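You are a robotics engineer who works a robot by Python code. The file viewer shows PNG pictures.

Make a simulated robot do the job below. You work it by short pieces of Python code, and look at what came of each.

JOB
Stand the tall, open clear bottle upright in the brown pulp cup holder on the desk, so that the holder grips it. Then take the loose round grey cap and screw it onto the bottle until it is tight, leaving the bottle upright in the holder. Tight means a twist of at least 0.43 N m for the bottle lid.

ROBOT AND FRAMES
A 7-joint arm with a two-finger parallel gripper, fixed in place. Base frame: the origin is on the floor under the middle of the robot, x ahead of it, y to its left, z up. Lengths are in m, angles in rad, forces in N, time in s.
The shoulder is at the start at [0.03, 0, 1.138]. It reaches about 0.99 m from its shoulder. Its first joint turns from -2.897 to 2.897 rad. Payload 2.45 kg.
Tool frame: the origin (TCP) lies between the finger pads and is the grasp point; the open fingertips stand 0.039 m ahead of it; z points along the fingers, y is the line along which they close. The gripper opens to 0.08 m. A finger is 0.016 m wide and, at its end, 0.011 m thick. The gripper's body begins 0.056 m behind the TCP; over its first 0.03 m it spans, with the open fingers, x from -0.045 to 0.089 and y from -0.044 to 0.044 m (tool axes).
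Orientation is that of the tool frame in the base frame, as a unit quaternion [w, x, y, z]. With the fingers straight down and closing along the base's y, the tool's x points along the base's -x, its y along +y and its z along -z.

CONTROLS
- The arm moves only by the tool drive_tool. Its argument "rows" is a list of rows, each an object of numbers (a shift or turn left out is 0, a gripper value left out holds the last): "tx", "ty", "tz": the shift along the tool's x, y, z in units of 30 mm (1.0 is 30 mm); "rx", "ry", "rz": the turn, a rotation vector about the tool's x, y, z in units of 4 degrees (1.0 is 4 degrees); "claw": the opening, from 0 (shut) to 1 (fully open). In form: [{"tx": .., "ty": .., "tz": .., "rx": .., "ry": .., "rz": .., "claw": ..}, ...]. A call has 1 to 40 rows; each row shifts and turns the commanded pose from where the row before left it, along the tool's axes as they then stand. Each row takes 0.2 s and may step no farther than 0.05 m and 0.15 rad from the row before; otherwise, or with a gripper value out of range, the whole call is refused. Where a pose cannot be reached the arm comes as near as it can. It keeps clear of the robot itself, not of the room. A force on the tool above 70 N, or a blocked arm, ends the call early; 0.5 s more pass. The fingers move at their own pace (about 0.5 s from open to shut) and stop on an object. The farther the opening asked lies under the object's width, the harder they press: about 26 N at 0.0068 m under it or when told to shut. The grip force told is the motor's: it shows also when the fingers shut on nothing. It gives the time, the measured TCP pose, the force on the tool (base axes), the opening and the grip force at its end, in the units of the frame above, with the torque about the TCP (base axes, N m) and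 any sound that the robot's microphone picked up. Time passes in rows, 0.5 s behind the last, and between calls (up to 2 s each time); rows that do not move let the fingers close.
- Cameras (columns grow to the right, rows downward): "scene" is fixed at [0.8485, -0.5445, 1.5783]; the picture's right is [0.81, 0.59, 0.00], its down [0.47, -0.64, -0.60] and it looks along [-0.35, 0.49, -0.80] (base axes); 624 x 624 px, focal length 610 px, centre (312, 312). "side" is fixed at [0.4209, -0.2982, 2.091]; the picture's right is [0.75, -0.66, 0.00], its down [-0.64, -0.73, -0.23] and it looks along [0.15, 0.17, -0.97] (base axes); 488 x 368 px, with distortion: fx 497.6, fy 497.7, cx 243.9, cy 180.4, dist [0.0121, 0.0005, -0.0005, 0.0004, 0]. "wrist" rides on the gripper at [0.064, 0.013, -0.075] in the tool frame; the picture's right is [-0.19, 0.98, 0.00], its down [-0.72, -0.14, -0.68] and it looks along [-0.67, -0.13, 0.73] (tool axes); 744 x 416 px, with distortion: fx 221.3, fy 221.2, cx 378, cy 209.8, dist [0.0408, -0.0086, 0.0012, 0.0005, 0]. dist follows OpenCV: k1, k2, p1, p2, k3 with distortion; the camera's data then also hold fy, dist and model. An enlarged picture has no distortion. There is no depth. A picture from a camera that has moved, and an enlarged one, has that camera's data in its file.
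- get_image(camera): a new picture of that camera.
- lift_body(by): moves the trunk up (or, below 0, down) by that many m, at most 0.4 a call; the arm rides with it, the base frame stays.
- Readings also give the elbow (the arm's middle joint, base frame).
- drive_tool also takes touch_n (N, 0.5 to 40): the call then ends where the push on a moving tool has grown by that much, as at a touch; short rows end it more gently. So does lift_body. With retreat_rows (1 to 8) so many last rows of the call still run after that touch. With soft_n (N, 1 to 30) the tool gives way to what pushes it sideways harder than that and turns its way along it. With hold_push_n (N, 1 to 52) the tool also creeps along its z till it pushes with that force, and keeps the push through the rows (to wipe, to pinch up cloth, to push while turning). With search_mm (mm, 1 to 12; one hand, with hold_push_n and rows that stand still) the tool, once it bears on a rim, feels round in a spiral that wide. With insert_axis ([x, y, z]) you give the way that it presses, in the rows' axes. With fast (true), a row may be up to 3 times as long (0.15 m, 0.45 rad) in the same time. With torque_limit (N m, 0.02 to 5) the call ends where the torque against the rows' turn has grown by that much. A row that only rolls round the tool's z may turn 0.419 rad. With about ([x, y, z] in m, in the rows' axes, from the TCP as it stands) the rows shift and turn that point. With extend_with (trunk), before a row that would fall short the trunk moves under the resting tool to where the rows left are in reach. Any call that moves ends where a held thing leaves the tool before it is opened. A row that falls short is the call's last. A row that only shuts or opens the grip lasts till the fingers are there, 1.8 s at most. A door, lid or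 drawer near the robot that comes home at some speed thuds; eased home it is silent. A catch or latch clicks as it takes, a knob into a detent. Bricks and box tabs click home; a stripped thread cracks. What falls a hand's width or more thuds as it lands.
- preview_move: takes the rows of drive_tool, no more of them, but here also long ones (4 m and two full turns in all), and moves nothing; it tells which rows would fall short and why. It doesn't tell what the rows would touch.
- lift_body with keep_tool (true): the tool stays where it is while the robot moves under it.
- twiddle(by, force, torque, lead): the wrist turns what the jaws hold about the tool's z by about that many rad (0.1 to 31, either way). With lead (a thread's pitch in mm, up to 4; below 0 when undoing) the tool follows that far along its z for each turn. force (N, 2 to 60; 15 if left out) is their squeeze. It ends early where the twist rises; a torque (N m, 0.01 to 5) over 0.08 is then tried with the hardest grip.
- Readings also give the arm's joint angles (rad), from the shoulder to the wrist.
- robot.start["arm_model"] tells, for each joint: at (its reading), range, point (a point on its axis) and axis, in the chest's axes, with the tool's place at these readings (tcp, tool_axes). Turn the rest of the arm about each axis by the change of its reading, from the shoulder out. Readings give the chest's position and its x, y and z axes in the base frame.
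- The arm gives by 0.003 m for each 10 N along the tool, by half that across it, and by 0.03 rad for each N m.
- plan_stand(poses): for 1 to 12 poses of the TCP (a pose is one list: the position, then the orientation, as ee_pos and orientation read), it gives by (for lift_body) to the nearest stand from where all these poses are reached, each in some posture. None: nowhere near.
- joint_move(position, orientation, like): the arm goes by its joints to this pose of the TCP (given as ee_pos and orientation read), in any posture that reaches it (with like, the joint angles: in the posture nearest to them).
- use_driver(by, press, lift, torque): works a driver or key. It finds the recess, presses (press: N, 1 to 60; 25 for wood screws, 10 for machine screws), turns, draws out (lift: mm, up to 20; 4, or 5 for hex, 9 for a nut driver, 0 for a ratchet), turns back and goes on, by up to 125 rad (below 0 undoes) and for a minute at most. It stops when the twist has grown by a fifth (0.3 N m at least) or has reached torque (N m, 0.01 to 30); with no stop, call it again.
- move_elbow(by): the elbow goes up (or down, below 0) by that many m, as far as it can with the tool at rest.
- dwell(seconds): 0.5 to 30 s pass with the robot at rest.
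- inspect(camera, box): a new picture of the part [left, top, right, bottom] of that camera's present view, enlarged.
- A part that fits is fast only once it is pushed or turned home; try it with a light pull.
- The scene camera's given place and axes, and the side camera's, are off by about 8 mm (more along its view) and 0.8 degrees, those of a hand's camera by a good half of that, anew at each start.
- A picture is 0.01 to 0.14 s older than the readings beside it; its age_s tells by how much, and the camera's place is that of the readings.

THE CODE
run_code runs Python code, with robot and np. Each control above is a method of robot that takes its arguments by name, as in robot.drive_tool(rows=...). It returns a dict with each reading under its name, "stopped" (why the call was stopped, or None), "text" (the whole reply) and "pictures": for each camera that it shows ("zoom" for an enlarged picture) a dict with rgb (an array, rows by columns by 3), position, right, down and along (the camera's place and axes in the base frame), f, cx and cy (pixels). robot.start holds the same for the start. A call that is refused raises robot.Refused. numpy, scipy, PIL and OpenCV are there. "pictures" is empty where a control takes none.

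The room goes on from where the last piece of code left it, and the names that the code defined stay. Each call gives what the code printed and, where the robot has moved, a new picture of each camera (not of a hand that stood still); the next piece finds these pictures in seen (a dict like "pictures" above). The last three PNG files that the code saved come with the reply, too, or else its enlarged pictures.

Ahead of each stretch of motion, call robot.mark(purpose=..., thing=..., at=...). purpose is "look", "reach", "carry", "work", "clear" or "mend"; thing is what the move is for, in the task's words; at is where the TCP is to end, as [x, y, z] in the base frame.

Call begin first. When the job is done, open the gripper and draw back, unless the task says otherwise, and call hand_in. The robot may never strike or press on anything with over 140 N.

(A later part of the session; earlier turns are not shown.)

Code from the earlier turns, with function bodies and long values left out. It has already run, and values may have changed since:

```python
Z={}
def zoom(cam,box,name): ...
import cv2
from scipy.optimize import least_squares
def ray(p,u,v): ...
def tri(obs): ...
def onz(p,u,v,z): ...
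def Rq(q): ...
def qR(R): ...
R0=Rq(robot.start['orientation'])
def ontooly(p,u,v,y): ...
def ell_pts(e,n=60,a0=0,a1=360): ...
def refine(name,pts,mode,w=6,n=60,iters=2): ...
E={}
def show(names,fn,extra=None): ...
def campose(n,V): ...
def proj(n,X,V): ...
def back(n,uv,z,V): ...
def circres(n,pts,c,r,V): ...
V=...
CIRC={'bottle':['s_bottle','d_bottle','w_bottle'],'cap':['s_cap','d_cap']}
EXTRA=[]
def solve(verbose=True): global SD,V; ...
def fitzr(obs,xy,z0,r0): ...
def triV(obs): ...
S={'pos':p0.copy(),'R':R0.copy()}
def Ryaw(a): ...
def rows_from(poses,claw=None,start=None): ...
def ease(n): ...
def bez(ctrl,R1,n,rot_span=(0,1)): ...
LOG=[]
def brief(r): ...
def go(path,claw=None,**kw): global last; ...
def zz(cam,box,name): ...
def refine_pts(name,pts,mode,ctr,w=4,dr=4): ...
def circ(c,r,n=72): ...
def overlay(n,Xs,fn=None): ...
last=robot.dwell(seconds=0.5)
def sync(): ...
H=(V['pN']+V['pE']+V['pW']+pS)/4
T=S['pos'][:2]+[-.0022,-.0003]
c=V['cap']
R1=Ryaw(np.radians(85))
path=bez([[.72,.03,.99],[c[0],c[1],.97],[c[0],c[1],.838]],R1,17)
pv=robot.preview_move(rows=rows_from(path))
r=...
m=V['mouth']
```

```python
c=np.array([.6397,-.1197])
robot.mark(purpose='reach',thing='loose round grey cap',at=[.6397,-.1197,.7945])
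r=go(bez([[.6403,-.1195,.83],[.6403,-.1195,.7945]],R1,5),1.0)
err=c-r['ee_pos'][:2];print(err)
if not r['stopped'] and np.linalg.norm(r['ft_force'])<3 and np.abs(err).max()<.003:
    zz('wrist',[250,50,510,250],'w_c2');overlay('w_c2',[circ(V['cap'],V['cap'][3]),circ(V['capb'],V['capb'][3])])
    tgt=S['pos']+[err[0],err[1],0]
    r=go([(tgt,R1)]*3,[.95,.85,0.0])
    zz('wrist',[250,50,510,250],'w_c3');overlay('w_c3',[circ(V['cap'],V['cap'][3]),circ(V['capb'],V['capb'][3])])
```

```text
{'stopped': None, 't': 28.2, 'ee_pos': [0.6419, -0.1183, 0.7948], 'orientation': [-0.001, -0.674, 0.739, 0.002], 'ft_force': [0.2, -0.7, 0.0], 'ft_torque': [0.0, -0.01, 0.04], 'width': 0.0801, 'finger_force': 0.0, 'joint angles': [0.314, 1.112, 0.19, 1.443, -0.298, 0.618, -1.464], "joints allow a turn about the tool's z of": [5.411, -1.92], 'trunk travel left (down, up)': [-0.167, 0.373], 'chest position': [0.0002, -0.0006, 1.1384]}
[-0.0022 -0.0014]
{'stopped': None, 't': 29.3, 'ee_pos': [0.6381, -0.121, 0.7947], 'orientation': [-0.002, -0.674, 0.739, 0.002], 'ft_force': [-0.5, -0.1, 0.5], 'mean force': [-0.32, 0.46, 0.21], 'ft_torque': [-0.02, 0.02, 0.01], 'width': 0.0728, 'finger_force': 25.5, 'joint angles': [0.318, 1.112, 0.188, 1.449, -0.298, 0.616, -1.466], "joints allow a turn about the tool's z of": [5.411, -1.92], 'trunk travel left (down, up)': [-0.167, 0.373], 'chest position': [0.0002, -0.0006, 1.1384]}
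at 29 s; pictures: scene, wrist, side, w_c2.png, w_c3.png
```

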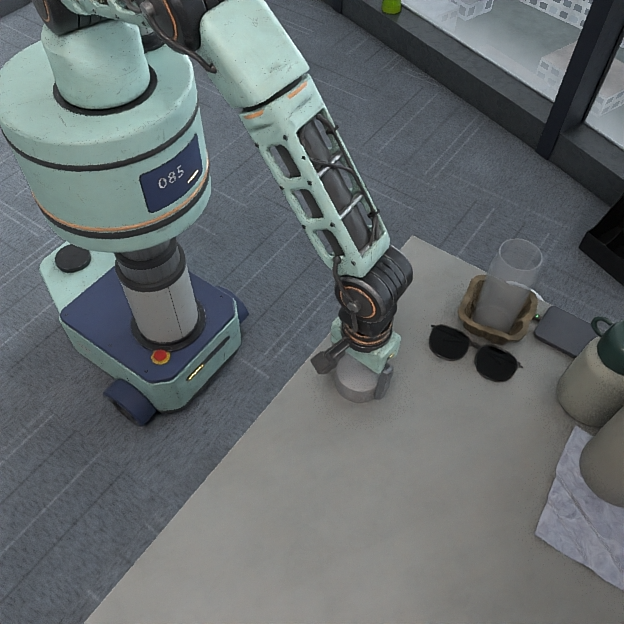

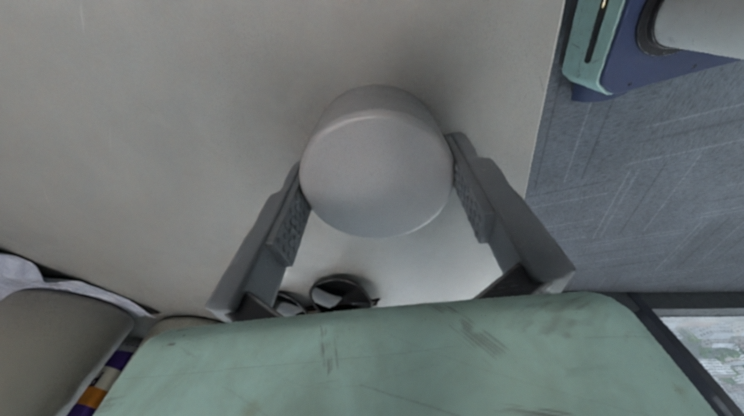

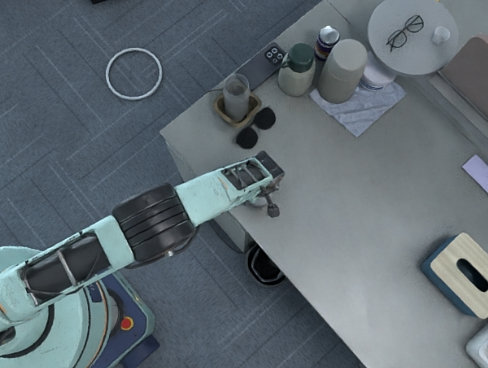

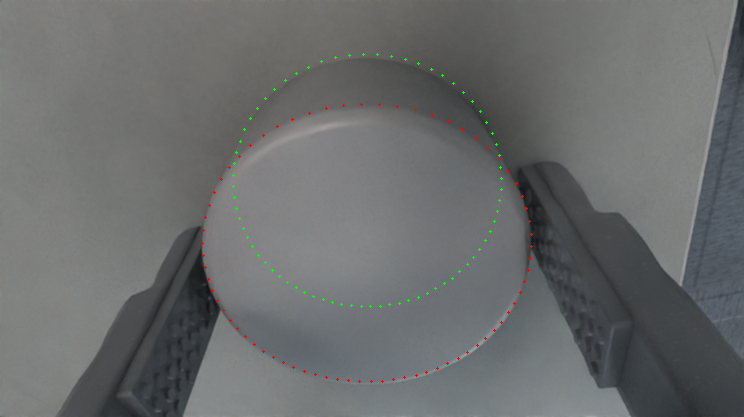

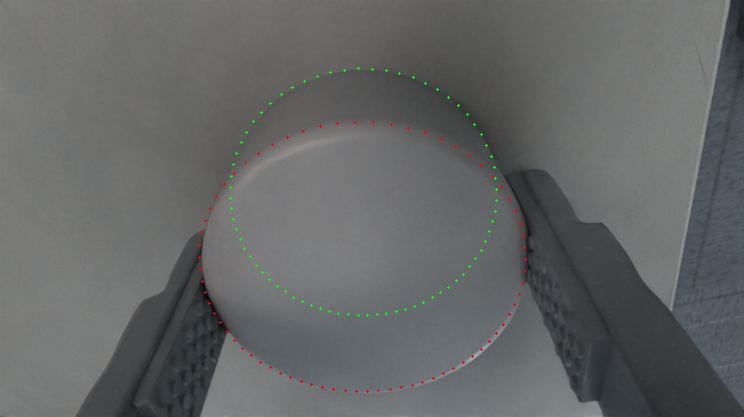

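```python
E['w_c3']=refine_pts('w_c3',[(228,332),(265,365),(310,384),(365,391),(420,382),(470,358),(505,322)],'abs',np.array([364,256]),w=3)
E['w_c3b']=refine_pts('w_c3',[(255,122),(285,92),(325,74),(365,69),(410,76),(445,94),(475,124)],'abs',np.array([364,192]),w=3)
ee=np.array(last['ee_pos']);Re=Rq(last['orientation'])
s=least_squares(lambda x:np.r_[circres('w_c3',E['w_c3'][1],np.r_[x,V['cap'][2]],V['cap'][3],V),circres('w_c3',E['w_c3b'][1],np.r_[x,V['capb'][2]],V['capb'][3],V)],c,x_scale=.001)
OFF=Re.T@(np.r_[s.x,V['capb'][2]]-ee);print(s.x,s.fun.round(1),OFF)
m=V['mouth'];R2=Ryaw(np.radians(170))
tg=np.r_[m[:2],m[2]+.010]-R2@OFF;print(tg)
p=S['pos']
path=bez([[p[0],p[1],.98],[p[0]+.01,p[1]+.02,1.03],[tg[0]-.01,tg[1]-.02,1.03],[tg[0],tg[1],1.01],tg],R2,19)
print(np.array([p for p,_ in path]).round(3))
pv=robot.preview_move(rows=rows_from(path));print(pv['text'])
if 'every row' in pv['text']:
    robot.mark(purpose='carry',thing='loose round grey cap',at=[float(tg[0]),float(tg[1]),.94])
    r=go(path)
    zz('wrist',[250,10,510,250],'w_k1');zz('scene',[470,200,574,304],'s_k1');zz('side',[196,55,278,117],'d_k1')
    ee=np.array(last['ee_pos']);Re=Rq(last['orientation']);print(ee+Re@OFF-m[:3])
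    for n in ('w_k1','s_k1','d_k1'): overlay(n,[circ(m,m[3],36),circ(ee+Re@OFF,V['capb'][3],36)])
```

```text
[ 0.63938584 -0.11941582] [-2.3  1.1  0.7  1.7  1.6 -1.2 -0.8 -0.2  0.8  0.7  0.2 -0.3 -0.9  1.3] [-0.00170693 -0.00138266  0.04383788]
[0.75792798 0.10406659 0.97565025]
[[ 0.638 -0.121  0.798]
 [ 0.638 -0.121  0.808]
 [ 0.638 -0.121  0.823]
 [ 0.639 -0.12   0.843]
 [ 0.639 -0.118  0.867]
 [ 0.641 -0.115  0.895]
 [ 0.645 -0.108  0.924]
 [ 0.652 -0.095  0.953]
 [ 0.662 -0.075  0.977]
 [ 0.676 -0.05   0.995]
 [ 0.69  -0.023  1.006]
 [ 0.705  0.005  1.012]
 [ 0.719  0.032  1.014]
 [ 0.732  0.056  1.013]
 [ 0.744  0.077  1.008]
 [ 0.752  0.093  1.   ]
 [ 0.757  0.102  0.989]
 [ 0.758  0.104  0.979]
 [ 0.758  0.104  0.976]]
every row is in reach
{'stopped': None, 't': 33.7, 'ee_pos': [0.7586, 0.1047, 0.9773], 'orientation': [-0.001, 0.996, -0.086, -0.002], 'ft_force': [0.4, -0.3, -0.9], 'ft_torque': [-0.02, -0.01, 0.02], 'width': 0.0728, 'finger_force': 25.6, 'joint angles': [0.091, 1.147, 0.585, 0.895, -0.562, 1.232, -2.585], "joints allow a turn about the tool's z of": [6.109, -0.524], 'trunk travel left (down, up)': [-0.167, 0.373], 'chest position': [0.0002, -0.0006, 1.1384]}
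[0.00050107 0.00073259 0.01165957]
at 34 s; pictures: scene, wrist, side, w_k1.png, s_k1.png, d_k1.png
```

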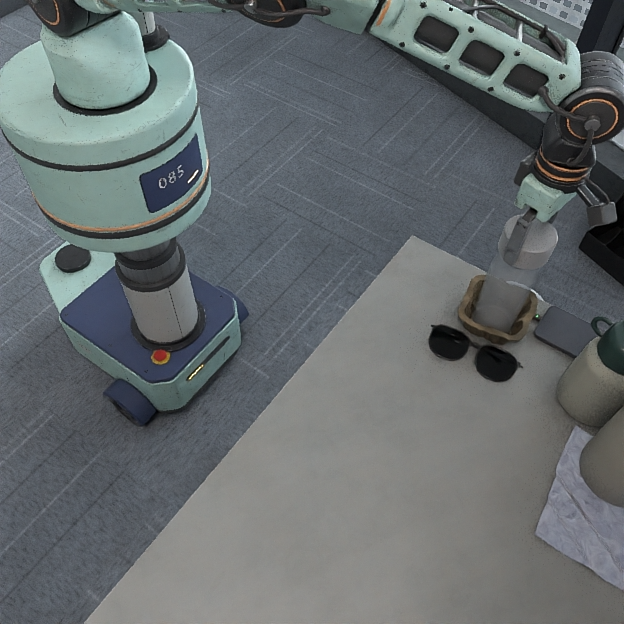

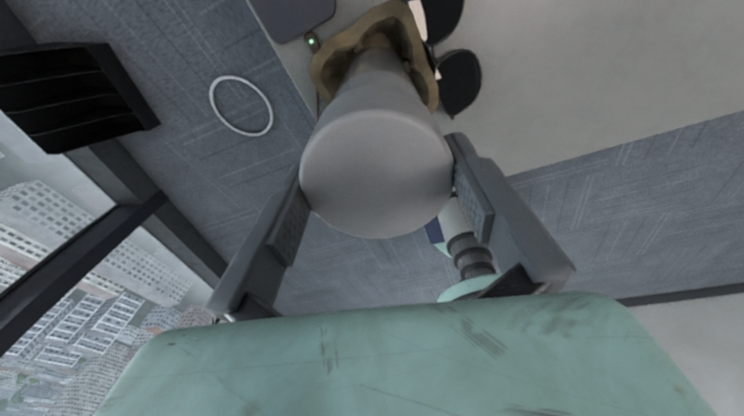

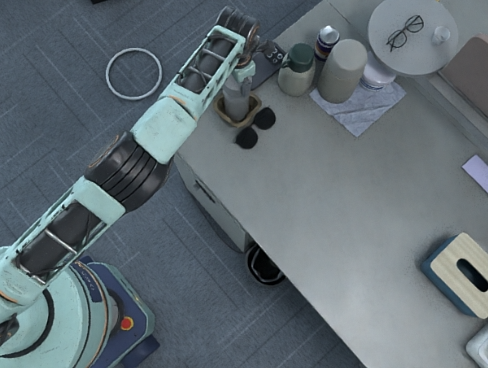

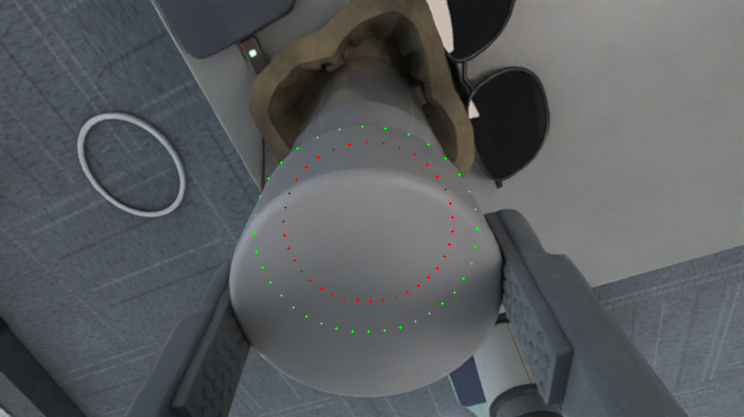

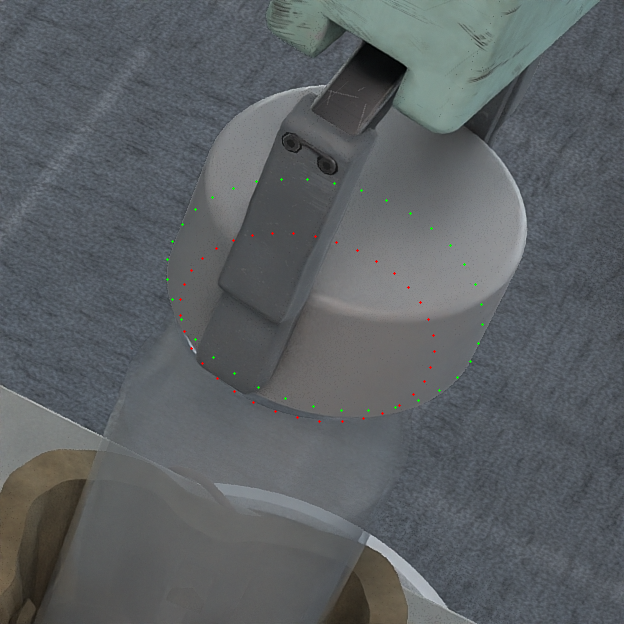

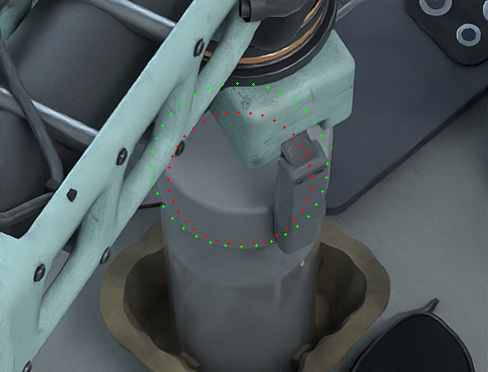

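```python
T2=S['pos'][:2]+[-.0004,0]
robot.mark(purpose='carry',thing='loose round grey cap',at=[float(T2[0]),float(T2[1]),.94])
path=[([T2[0],T2[1],z],R2) for z in np.arange(.9715,.928,-.004)]
r=go(path,touch_n=4)
ee=np.array(last['ee_pos']);Re=Rq(last['orientation']);print(ee+Re@OFF-m[:3])
zz('wrist',[250,10,510,250],'w_k2');zz('scene',[440,210,590,360],'s_k2');zz('side',[196,66,288,135],'d_k2');
```

```text
{'stopped': "stopped in row 5: the force on the tool changed by as much as was asked; the commanded pose now lies on the row's line, as far along as the tool got", 't': 35.1, 'ee_pos': [0.758, 0.1043, 0.9657], 'orientation': [0.0, 0.996, -0.086, -0.002], 'ft_force': [-0.5, 0.4, 1.0], 'ft_torque': [-0.02, 0.02, 0.0], 'width': 0.0728, 'finger_force': 25.5, 'joint angles': [0.089, 1.159, 0.579, 0.899, -0.565, 1.216, -2.583], "joints allow a turn about the tool's z of": [6.109, -0.524], 'trunk travel left (down, up)': [-0.167, 0.373], 'chest position': [0.0001, -0.0006, 1.1383], 'stopped in row 5': "the force on the tool changed by as much as was asked; the commanded pose now lies on the row's line, as far along as the tool got"}
[-0.00010648  0.00024522  0.00005643]
at 35 s; pictures: scene, wrist, side, w_k2.png, s_k2.png, d_k2.png
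```

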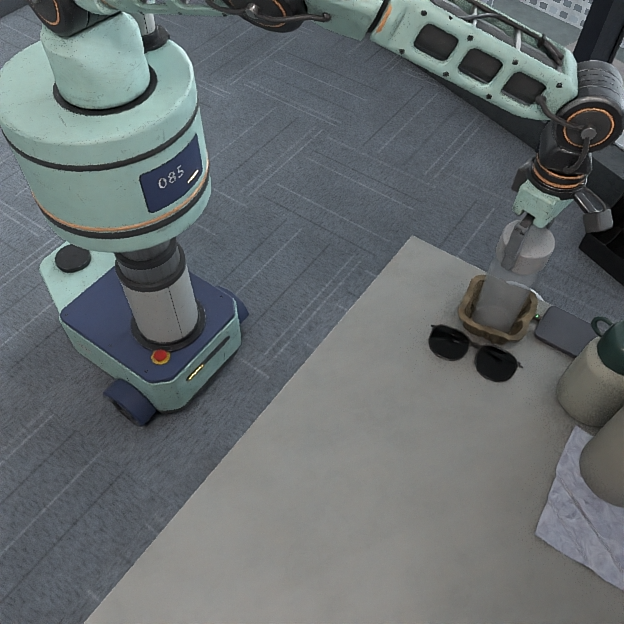

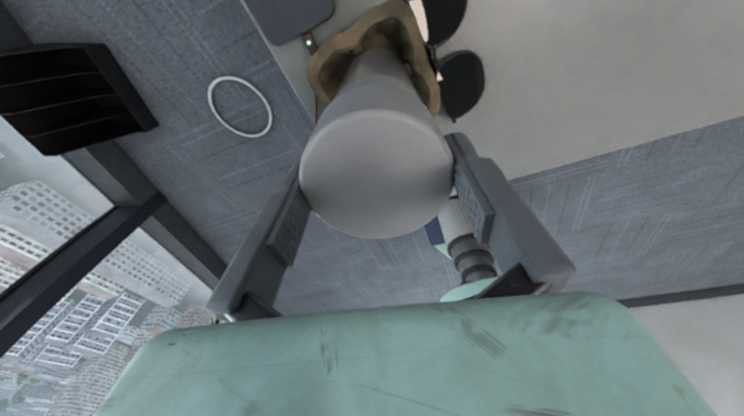

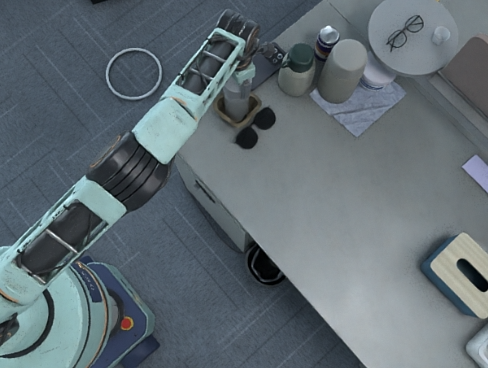

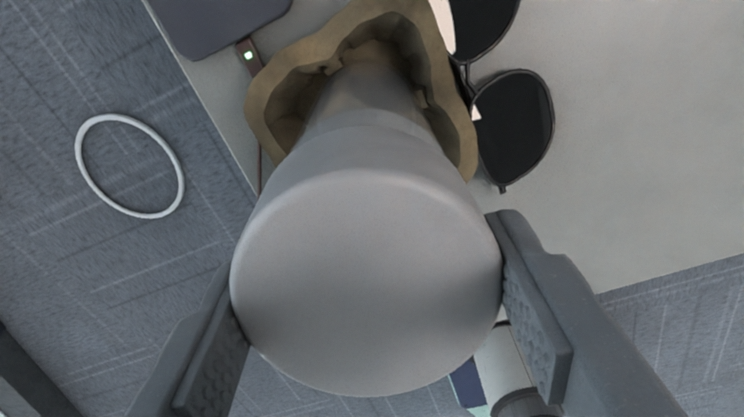

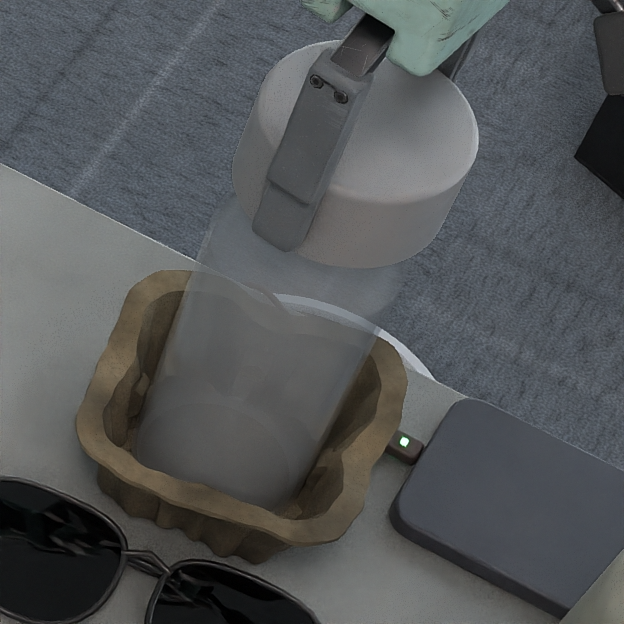

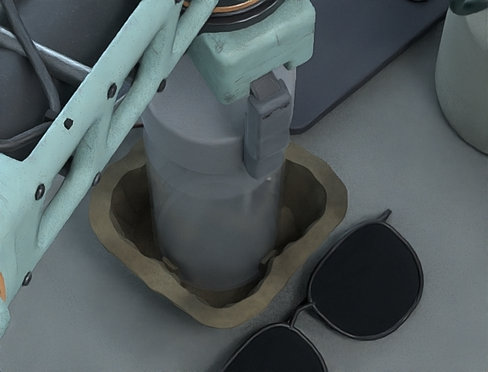

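```python
S['R']=R2
zz('scene',[478,206,564,292],'s_k3');zz('side',[206,62,268,110],'d_k3')
cb=ee+Re@OFF;ct=ee+Re@(OFF-[0,0,V['cap'][2]-V['capb'][2]])
def arc_refine(n,c,r,a0,a1,mode,w=5,k=12):
    t=np.radians(np.linspace(a0,a1,k));X=np.array(c[:3])+r*np.c_[np.cos(t),np.sin(t),0*t]
    return refine_pts(n,proj(n,X,V),mode,proj(n,c[:3],V)[0],w=w)[1]
a=arc_refine('s_k3',cb,V['capb'][3],-80,0,'abs',7)
a2=np.r_[arc_refine('s_k3',ct,V['cap'][3],10,60,'fall',7,7),arc_refine('s_k3',ct,V['cap'][3],140,180,'fall',7,6)]
a3=arc_refine('d_k3',cb,V['capb'][3],160,235,'abs',5)
E['s_k3']=(None,np.r_[a,a2]);E['d_k3']=(None,a3)
f=lambda x:np.r_[circres('s_k3',a,cb+x,V['capb'][3],V),circres('s_k3',a2,ct+x,V['cap'][3],V),circres('d_k3',a3,cb+x,V['capb'][3],V)]
s=least_squares(f,np.zeros(3),x_scale=.001,loss='soft_l1');print(cb+s.x-m[:3],s.fun.round(1))
s=least_squares(lambda x:f(np.r_[x,0]),np.zeros(2),x_scale=.001,loss='soft_l1');print(cb[:2]+s.x-m[:2],s.fun.round(1))
show(['s_k3','d_k3'],'o1.png')
```

```text
[ 0.00085456 -0.00176611  0.00154822] [-1.7 -1.1 -2.8 -1.2 -0.8 -0.8 -0.1 -0.4  0.7  1.4  1.7  1.7 -0.9  0.8  0.2  0.3 -0.4 -0.1 -0.6 -1.  -0.7 -0.4 -0.2 -0.7  1.  -0.5 -0.1  0.3  0.9
 -3.8  1.1  0.7  1.4  0.9  1.1  1.5  1.7]
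[ 0.00075613 -0.00027709] [-2.  -1.4 -3.  -1.3 -1.  -0.8 -0.1 -0.4  0.7  1.4  1.8  1.8 -0.8  0.8  0.1  0.  -0.7 -0.4 -1.1 -1.8 -1.6 -1.3 -1.2 -1.6 -0.   2.   2.1  2.2  2.4
 -2.6  1.9  1.1  1.4  0.5  0.3  0.4  0.3]
at 35 s; pictures: s_k3.png, d_k3.png, o1.png
```

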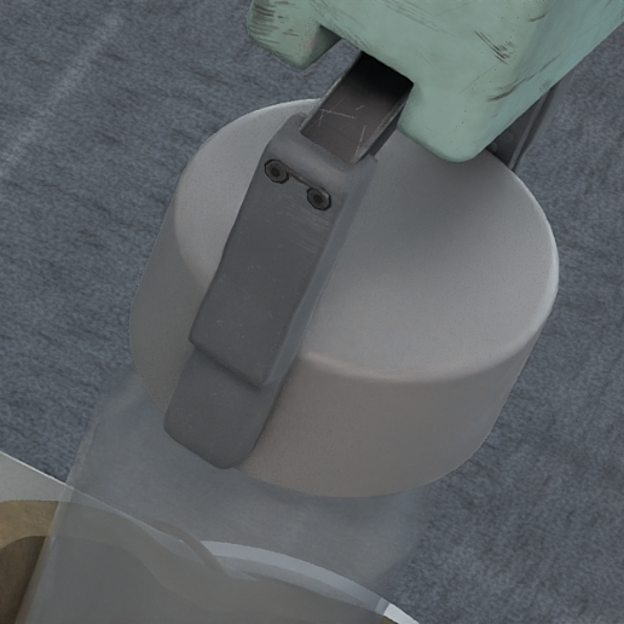

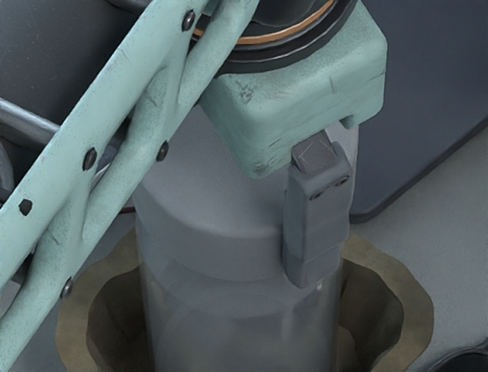

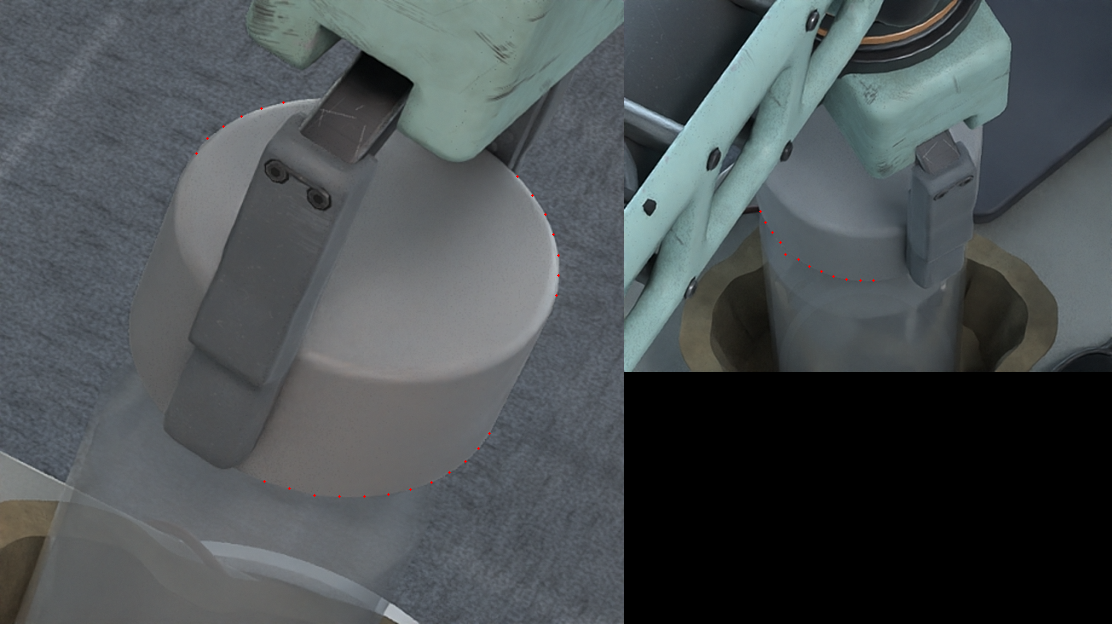

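```python
robot.mark(purpose='work',thing='grey cap onto the bottle neck',at=[float(T2[0]),float(T2[1]),.945])
p=S['pos'].copy()
r=go([(p-[0,0,dz],R2) for dz in (.001,.002,.002,.002)])
ee=np.array(last['ee_pos']);Re=Rq(last['orientation']);print(ee+Re@OFF-m[:3])
```

```text
{'stopped': None, 't': 36.0, 'ee_pos': [0.7581, 0.1046, 0.9655], 'orientation': [0.0, 0.996, -0.086, -0.004], 'ft_force': [-0.5, 0.0, 2.8], 'mean force': [-0.29, -0.53, 2.9], 'ft_torque': [-0.09, 0.08, 0.0], 'width': 0.0728, 'finger_force': 25.8, 'joint angles': [0.087, 1.162, 0.579, 0.895, -0.565, 1.22, -2.583], "joints allow a turn about the tool's z of": [6.109, -0.524], 'trunk travel left (down, up)': [-0.167, 0.373], 'chest position': [-0.0, -0.0006, 1.1384]}
[-0.00018119  0.00056031 -0.00013619]
at 36 s; pictures: scene, wrist, side
```

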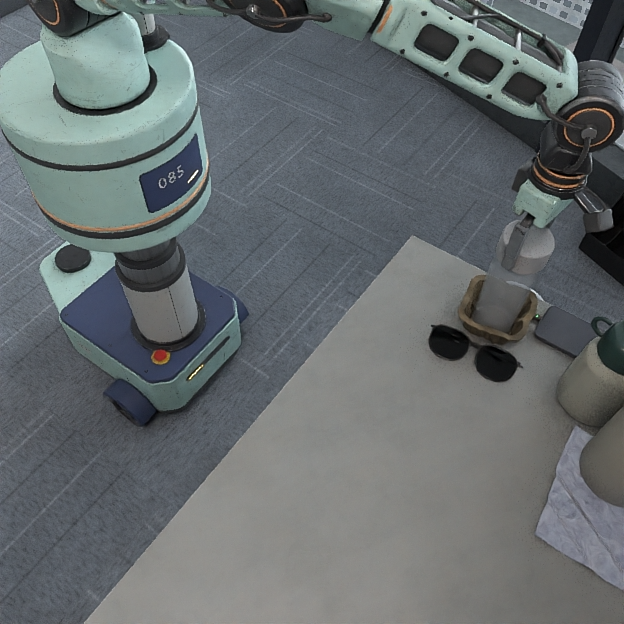

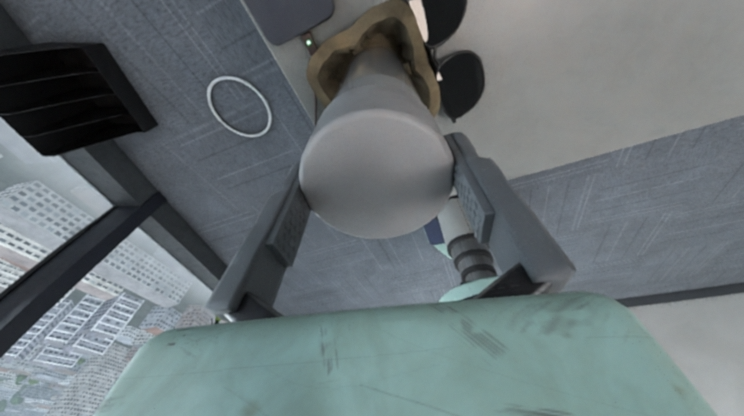

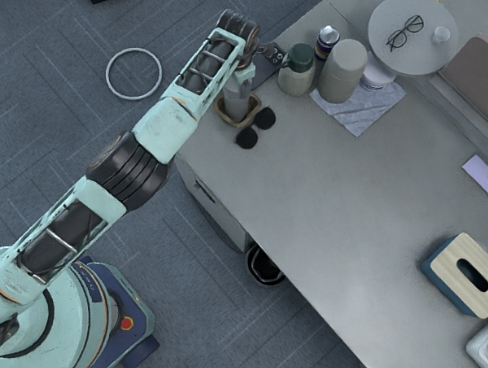

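```python
robot.mark(purpose='work',thing='grey cap onto the bottle neck',at=[float(p[0]-.0013),float(p[1]),.945])
T2=p[:2]+[-.0013,-.0001]
path=[([p[0]-.0003,p[1],p[2]+.001],R2),([T2[0],T2[1],p[2]+.0012],R2)]+[([T2[0],T2[1],z],R2) for z in np.arange(p[2]-.001,.928,-.003)]
r=go(path,touch_n=5)
ee=np.array(last['ee_pos']);Re=Rq(last['orientation']);print(ee+Re@OFF-m[:3])
zz('wrist',[250,10,510,250],'w_k4');zz('scene',[440,210,590,360],'s_k4');zz('side',[196,66,288,135],'d_k4');
```

```text
{'stopped': "stopped in row 11: the force on the tool changed by as much as was asked; the commanded pose now lies on the row's line, as far along as the tool got", 't': 38.6, 'ee_pos': [0.7574, 0.1045, 0.9511], 'orientation': [0.001, 0.996, -0.087, -0.002], 'ft_force': [-0.5, -0.8, 2.1], 'ft_torque': [-0.15, -0.01, -0.04], 'width': 0.0728, 'finger_force': 25.5, 'joint angles': [0.087, 1.175, 0.571, 0.909, -0.571, 1.192, -2.576], "joints allow a turn about the tool's z of": [6.109, -0.524], 'trunk travel left (down, up)': [-0.167, 0.373], 'chest position': [-0.0, -0.0006, 1.1383], 'stopped in row 11': "the force on the tool changed by as much as was asked; the commanded pose now lies on the row's line, as far along as the tool got"}
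[-0.00071078  0.00036092 -0.01454654]
at 39 s; pictures: scene, wrist, side, w_k4.png, s_k4.png, d_k4.png
```

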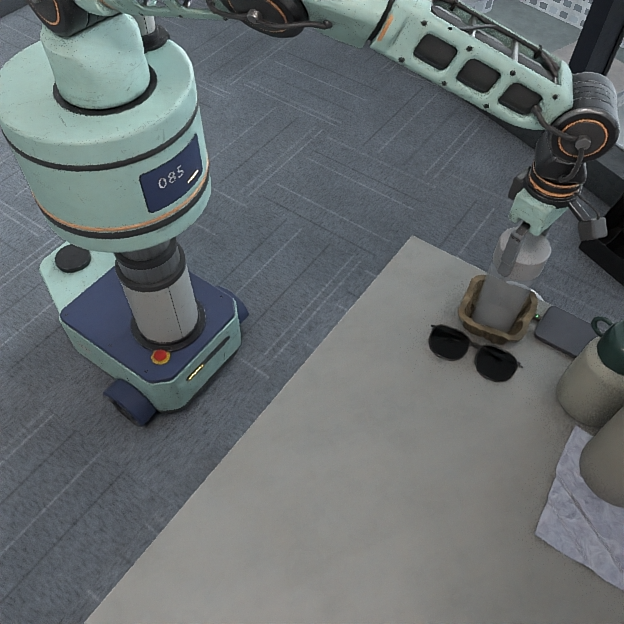

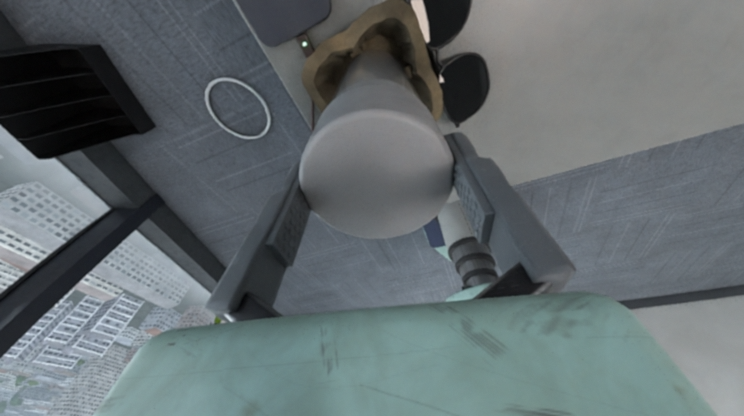

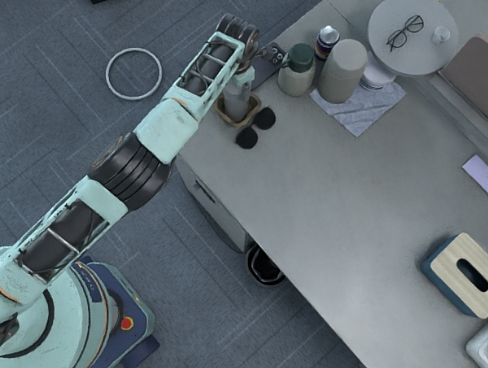

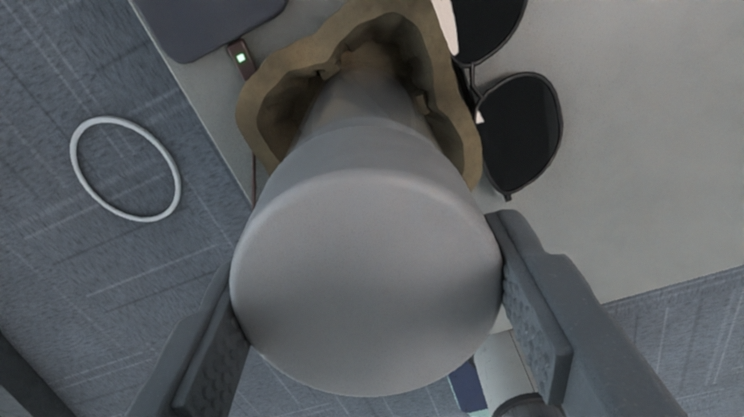

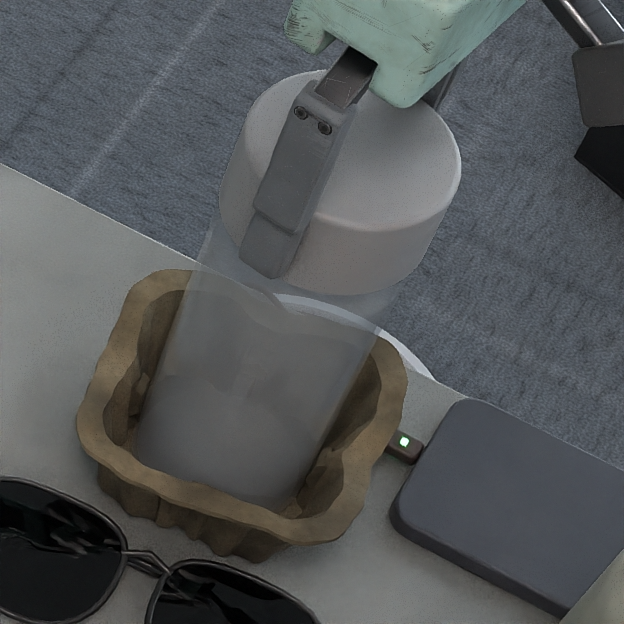

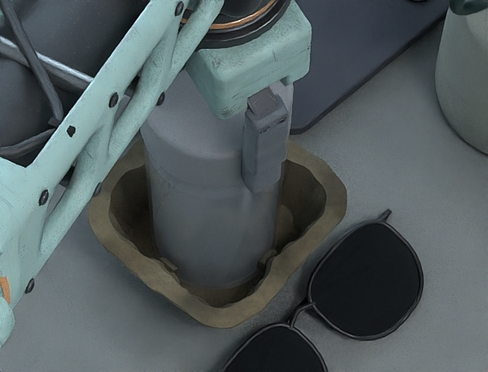

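```python
AB=[-.001,-.0002,0.0]
def yaw_of(q):
    R=Rq(q)@R0.T;return np.degrees(np.arctan2(R[1,0],R[0,0]))
# holder reference, rectified on its rim plane
def rect(n,z=.801,half=.075,res=.00025):
    g=np.arange(-half,half,res);X,Y=np.meshgrid(g+H[0],H[1]-g)
    uv=proj(n,np.c_[X.ravel(),Y.ravel(),np.full(X.size,z)],V).reshape(*X.shape,2).astype(np.float32)-.5
    return cv2.remap(Z[n]['rgb'],uv[...,0],uv[...,1],cv2.INTER_LINEAR)
def brown(im):
    f=im.astype(np.float32);return cv2.GaussianBlur(np.clip((f[...,0]-f[...,2])/(f.sum(2)+30)*8,0,1),(0,0),2)
REF=rect('s_k4')
def holder_turn(n):
    a,b_=brown(REF),brown(rect(n));N=a.shape[0];yy,xx=np.mgrid[:N,:N]
    mask=((np.hypot(xx-N/2,yy-N/2)>165)&((yy>N/2-40))).astype(np.uint8)
    try:
        cc,W=cv2.findTransformECC(a,b_,np.eye(2,3,dtype=np.float32),cv2.MOTION_EUCLIDEAN,(3,200,1e-6),mask,5)
        d=(W@[N/2,N/2,1]-N/2)*.25
        return dict(cw_deg=round(float(np.degrees(np.arctan2(W[1,0],W[0,0]))),2),dx_mm=round(float(d[0]),2),dy_mm=round(float(-d[1]),2),cc=round(cc,3))
    except Exception as e: return str(e)[:80]
K=[0]
def turn(deg,step,push,lim,pre=0,post=0):
    global last
    n=int(np.ceil(abs(deg)/step));rows=[{'rz':0.0}]*pre+[{'rz':deg/n/4}]*n+[{'rz':0.0}]*post
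    kw={} if lim is None else {'torque_limit':lim}
    last=r=robot.drive_tool(rows=rows,about=AB,hold_push_n=push,**kw);LOG.append({k:r[k] for k in r if k!='pictures'});brief(r)
    K[0]+=1;nm='s_t%d'%K[0];zz('wrist',[250,10,510,250],'w_t%d'%K[0]);zz('scene',[440,210,590,360],nm)
    print('yaw',round(yaw_of(r['orientation']),1),'holder',holder_turn(nm))
    return r
robot.mark(purpose='work',thing='grey cap: screw onto the bottle',at=[.7567,.1045,.947])
r=turn(120,8,15,0.22,pre=2)
```

```text
{'stopped': None, 't': 42.6, 'ee_pos': [0.7548, 0.1041, 0.9495], 'orientation': [0.0, -0.423, 0.906, 0.004], 'ft_force': [-0.8, 0.0, 13.7], 'ft_torque': [0.15, 0.29, 0.08], 'width': 0.0728, 'finger_force': 25.3, 'joint angles': [-0.063, 1.115, 0.185, 0.925, -0.18, 1.117, -0.649], "joints allow a turn about the tool's z of": [4.014, -2.618], 'trunk travel left (down, up)': [-0.167, 0.373], 'chest position': [-0.0003, -0.0012, 1.1372]}
yaw 50.1 holder {'cw_deg': 0.1, 'dx_mm': 0.02, 'dy_mm': -0.13, 'cc': 0.996}
at 43 s; pictures: scene, wrist, side, w_t1.png, s_t1.png
```

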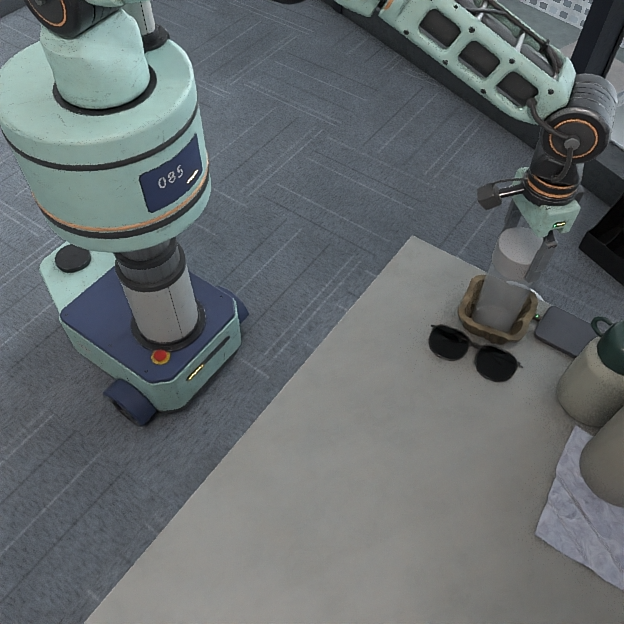

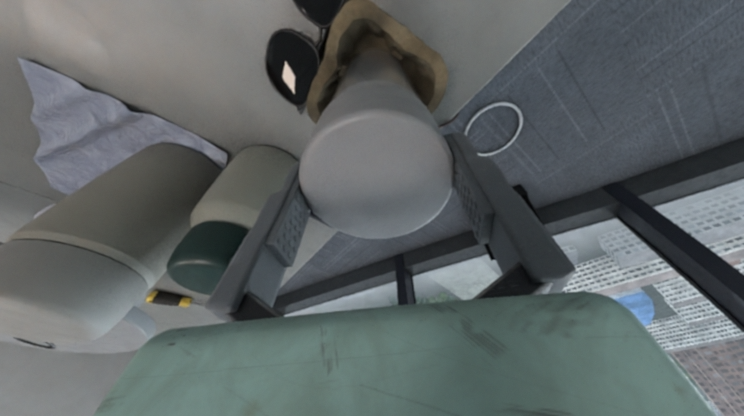

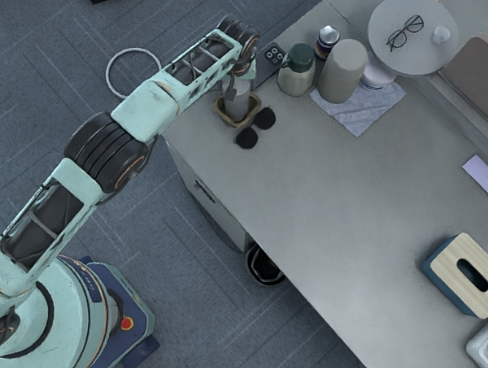

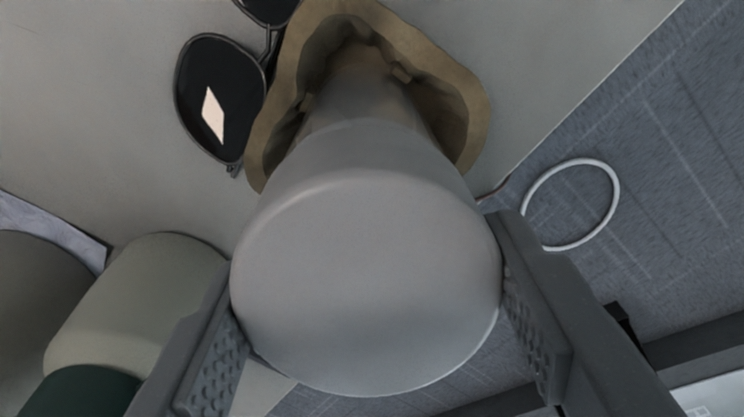

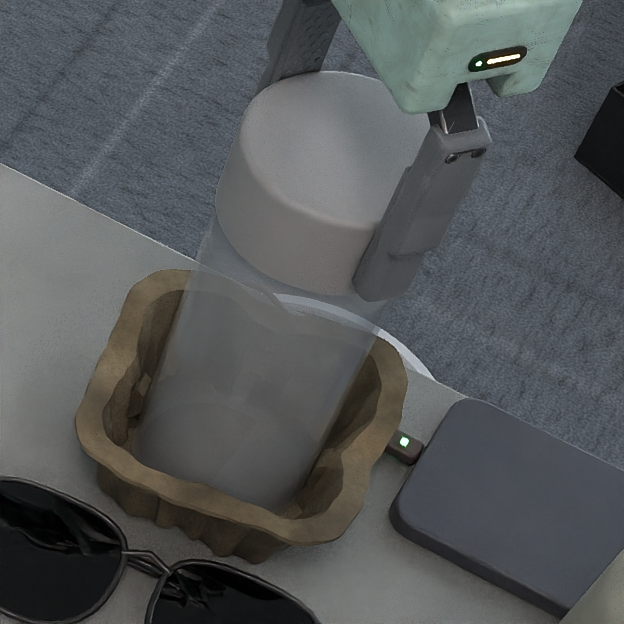

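```python
r=turn(120,7,22,0.2)
```

```text
{'stopped': None, 't': 46.7, 'ee_pos': [0.7564, 0.1051, 0.9482], 'orientation': [0.005, 0.572, 0.821, 0.004], 'ft_force': [-0.3, -0.4, 22.5], 'ft_torque': [-0.09, -0.09, 0.06], 'width': 0.0728, 'finger_force': 25.7, 'joint angles': [-0.241, 1.119, -0.225, 0.93, 0.227, 1.103, 1.258], "joints allow a turn about the tool's z of": [1.92, -4.712], 'trunk travel left (down, up)': [-0.167, 0.373], 'chest position': [-0.0013, -0.0004, 1.1391]}
yaw -69.7 holder {'cw_deg': 0.31, 'dx_mm': 0.03, 'dy_mm': -0.05, 'cc': 0.996}
at 47 s; pictures: scene, wrist, side, w_t2.png, s_t2.png
```

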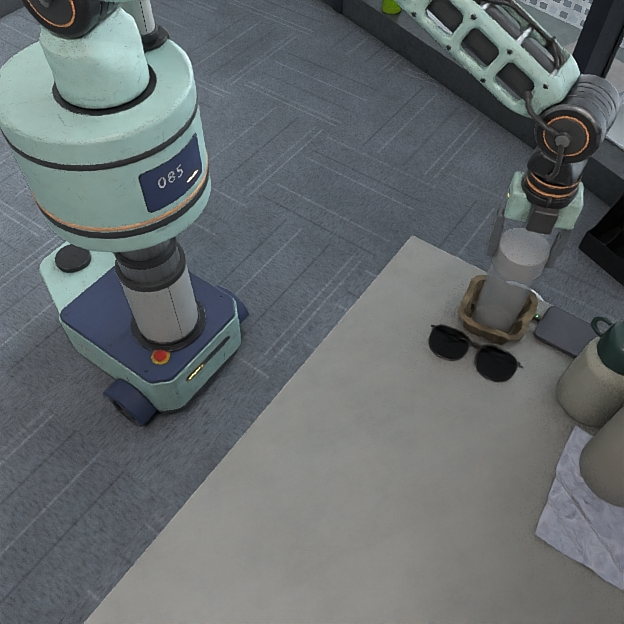

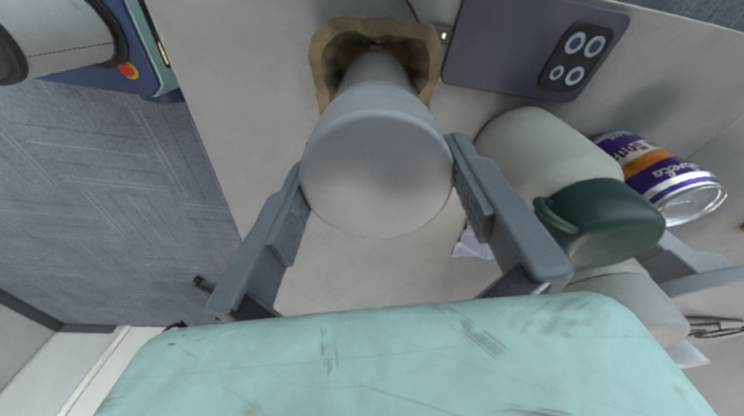

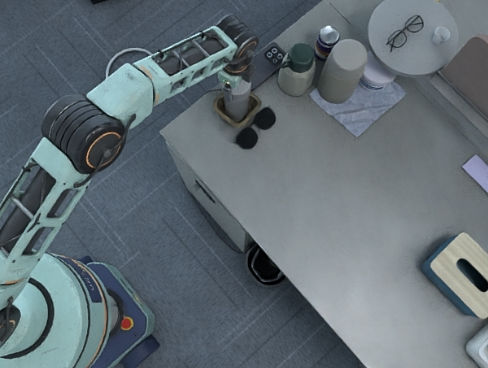

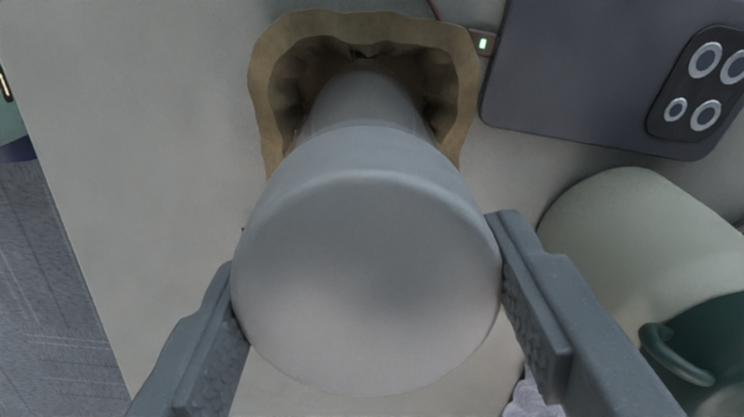

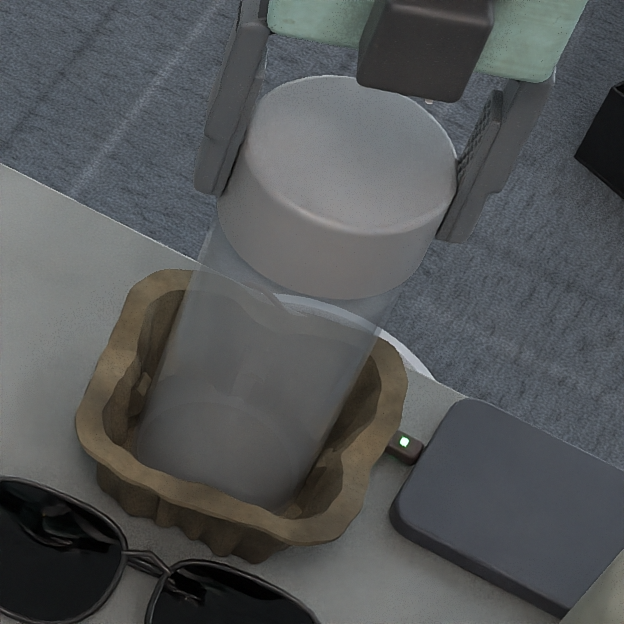

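```python
r=turn(100,5,30,0.25)
```

```text
{'stopped': None, 't': 51.2, 'ee_pos': [0.7572, 0.1052, 0.9473], 'orientation': [0.004, 0.996, 0.093, 0.005], 'ft_force': [-0.7, 0.0, 30.6], 'ft_torque': [-0.22, 0.16, 0.15], 'width': 0.0728, 'finger_force': 25.6, 'joint angles': [-0.367, 1.171, -0.541, 0.92, 0.534, 1.157, 2.862], "joints allow a turn about the tool's z of": [0.175, -6.283], 'trunk travel left (down, up)': [-0.167, 0.373], 'chest position': [-0.0018, -0.0005, 1.1392]}
yaw -169.3 holder {'cw_deg': 0.45, 'dx_mm': 0.18, 'dy_mm': -0.02, 'cc': 0.996}
at 51 s; pictures: scene, wrist, side, w_t3.png, s_t3.png
```

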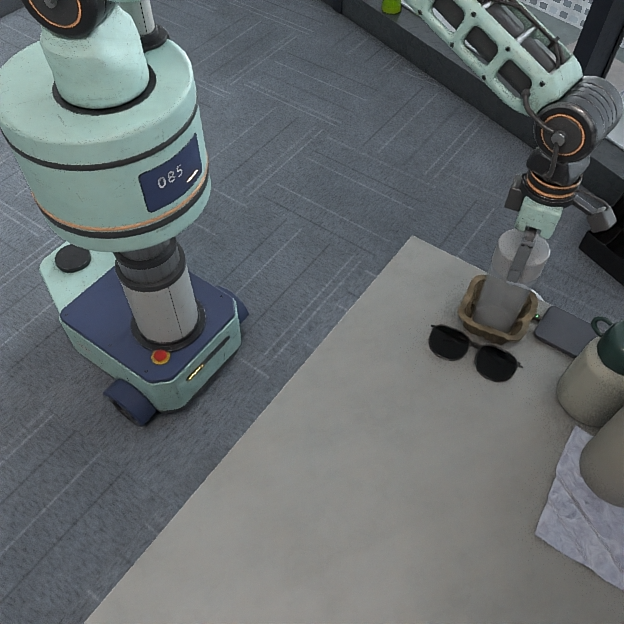

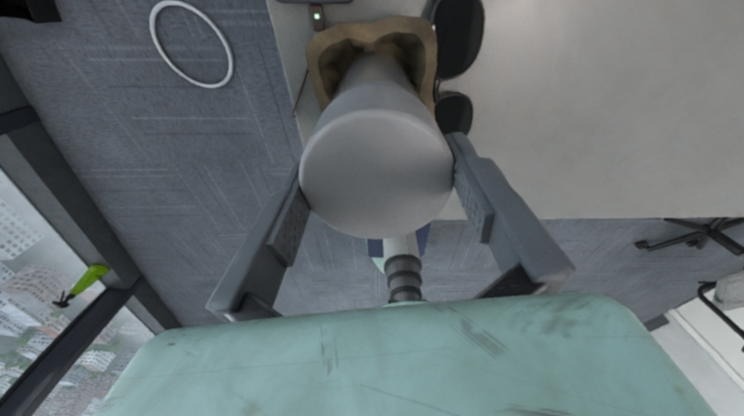

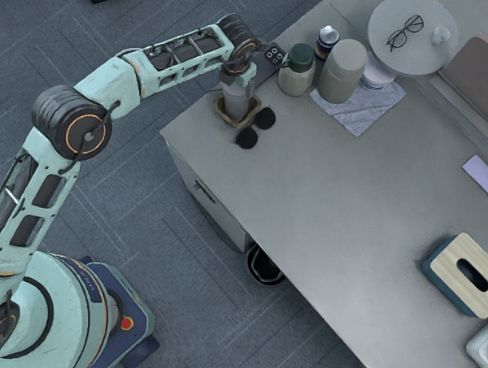

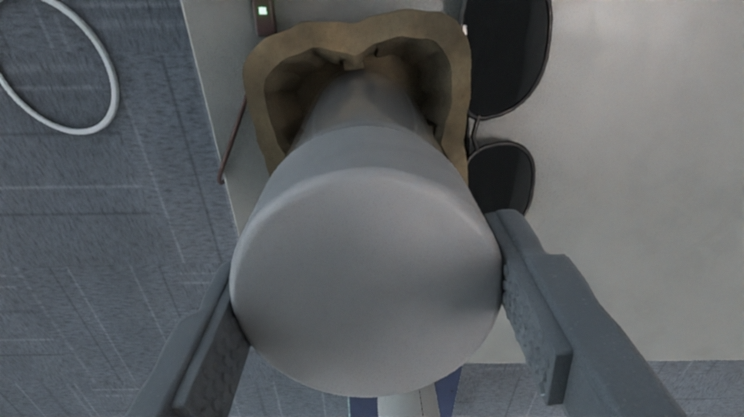

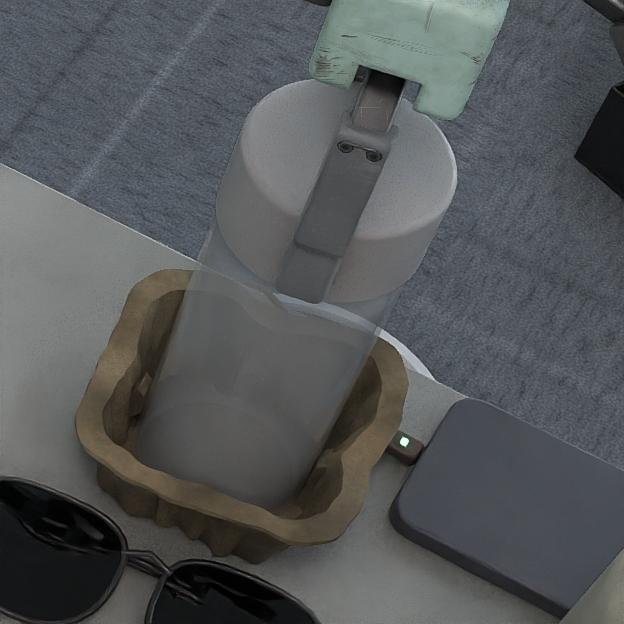

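```python
robot.mark(purpose='work',thing='grey cap: new grip for the next stroke',at=[.7562,.1046,.9475])
last=r=robot.drive_tool(rows=[{'rz':0.0}]*4,hold_push_n=1);brief(r)
if abs(r['ft_force'][2])<4:
    last=r=robot.drive_tool(rows=[{'claw':1.0}]);brief(r)
zz('wrist',[250,10,510,250],'w_o1');zz('scene',[440,210,590,360],'s_o1');print(holder_turn('s_o1'))
```

```text
{'stopped': None, 't': 52.2, 'ee_pos': [0.7574, 0.1051, 0.9476], 'orientation': [0.005, 0.996, 0.088, 0.003], 'ft_force': [0.9, -0.6, 1.8], 'mean force': [0.54, -0.29, 12.59], 'ft_torque': [-0.2, -0.11, 0.02], 'width': 0.0728, 'finger_force': 25.9, 'joint angles': [-0.37, 1.164, -0.541, 0.932, 0.536, 1.154, 2.869], "joints allow a turn about the tool's z of": [0.175, -6.283], 'trunk travel left (down, up)': [-0.167, 0.373], 'chest position': [0.0012, -0.0003, 1.1391]}
{'stopped': None, 't': 52.7, 'ee_pos': [0.7563, 0.1048, 0.9471], 'orientation': [0.001, 0.996, 0.088, 0.002], 'ft_force': [-0.4, 0.1, -0.3], 'mean force': [0.91, -0.28, 0.87], 'ft_torque': [-0.02, 0.03, 0.01], 'width': 0.0798, 'finger_force': 0.1, 'joint angles': [-0.367, 1.166, -0.539, 0.927, 0.538, 1.161, 2.869], "joints allow a turn about the tool's z of": [0.175, -6.283], 'trunk travel left (down, up)': [-0.167, 0.373], 'chest position': [0.0012, -0.0002, 1.1392]}
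{'cw_deg': 0.54, 'dx_mm': 0.16, 'dy_mm': 0.14, 'cc': 0.996}
at 53 s; pictures: scene, wrist, side, w_o1.png, s_o1.png
```

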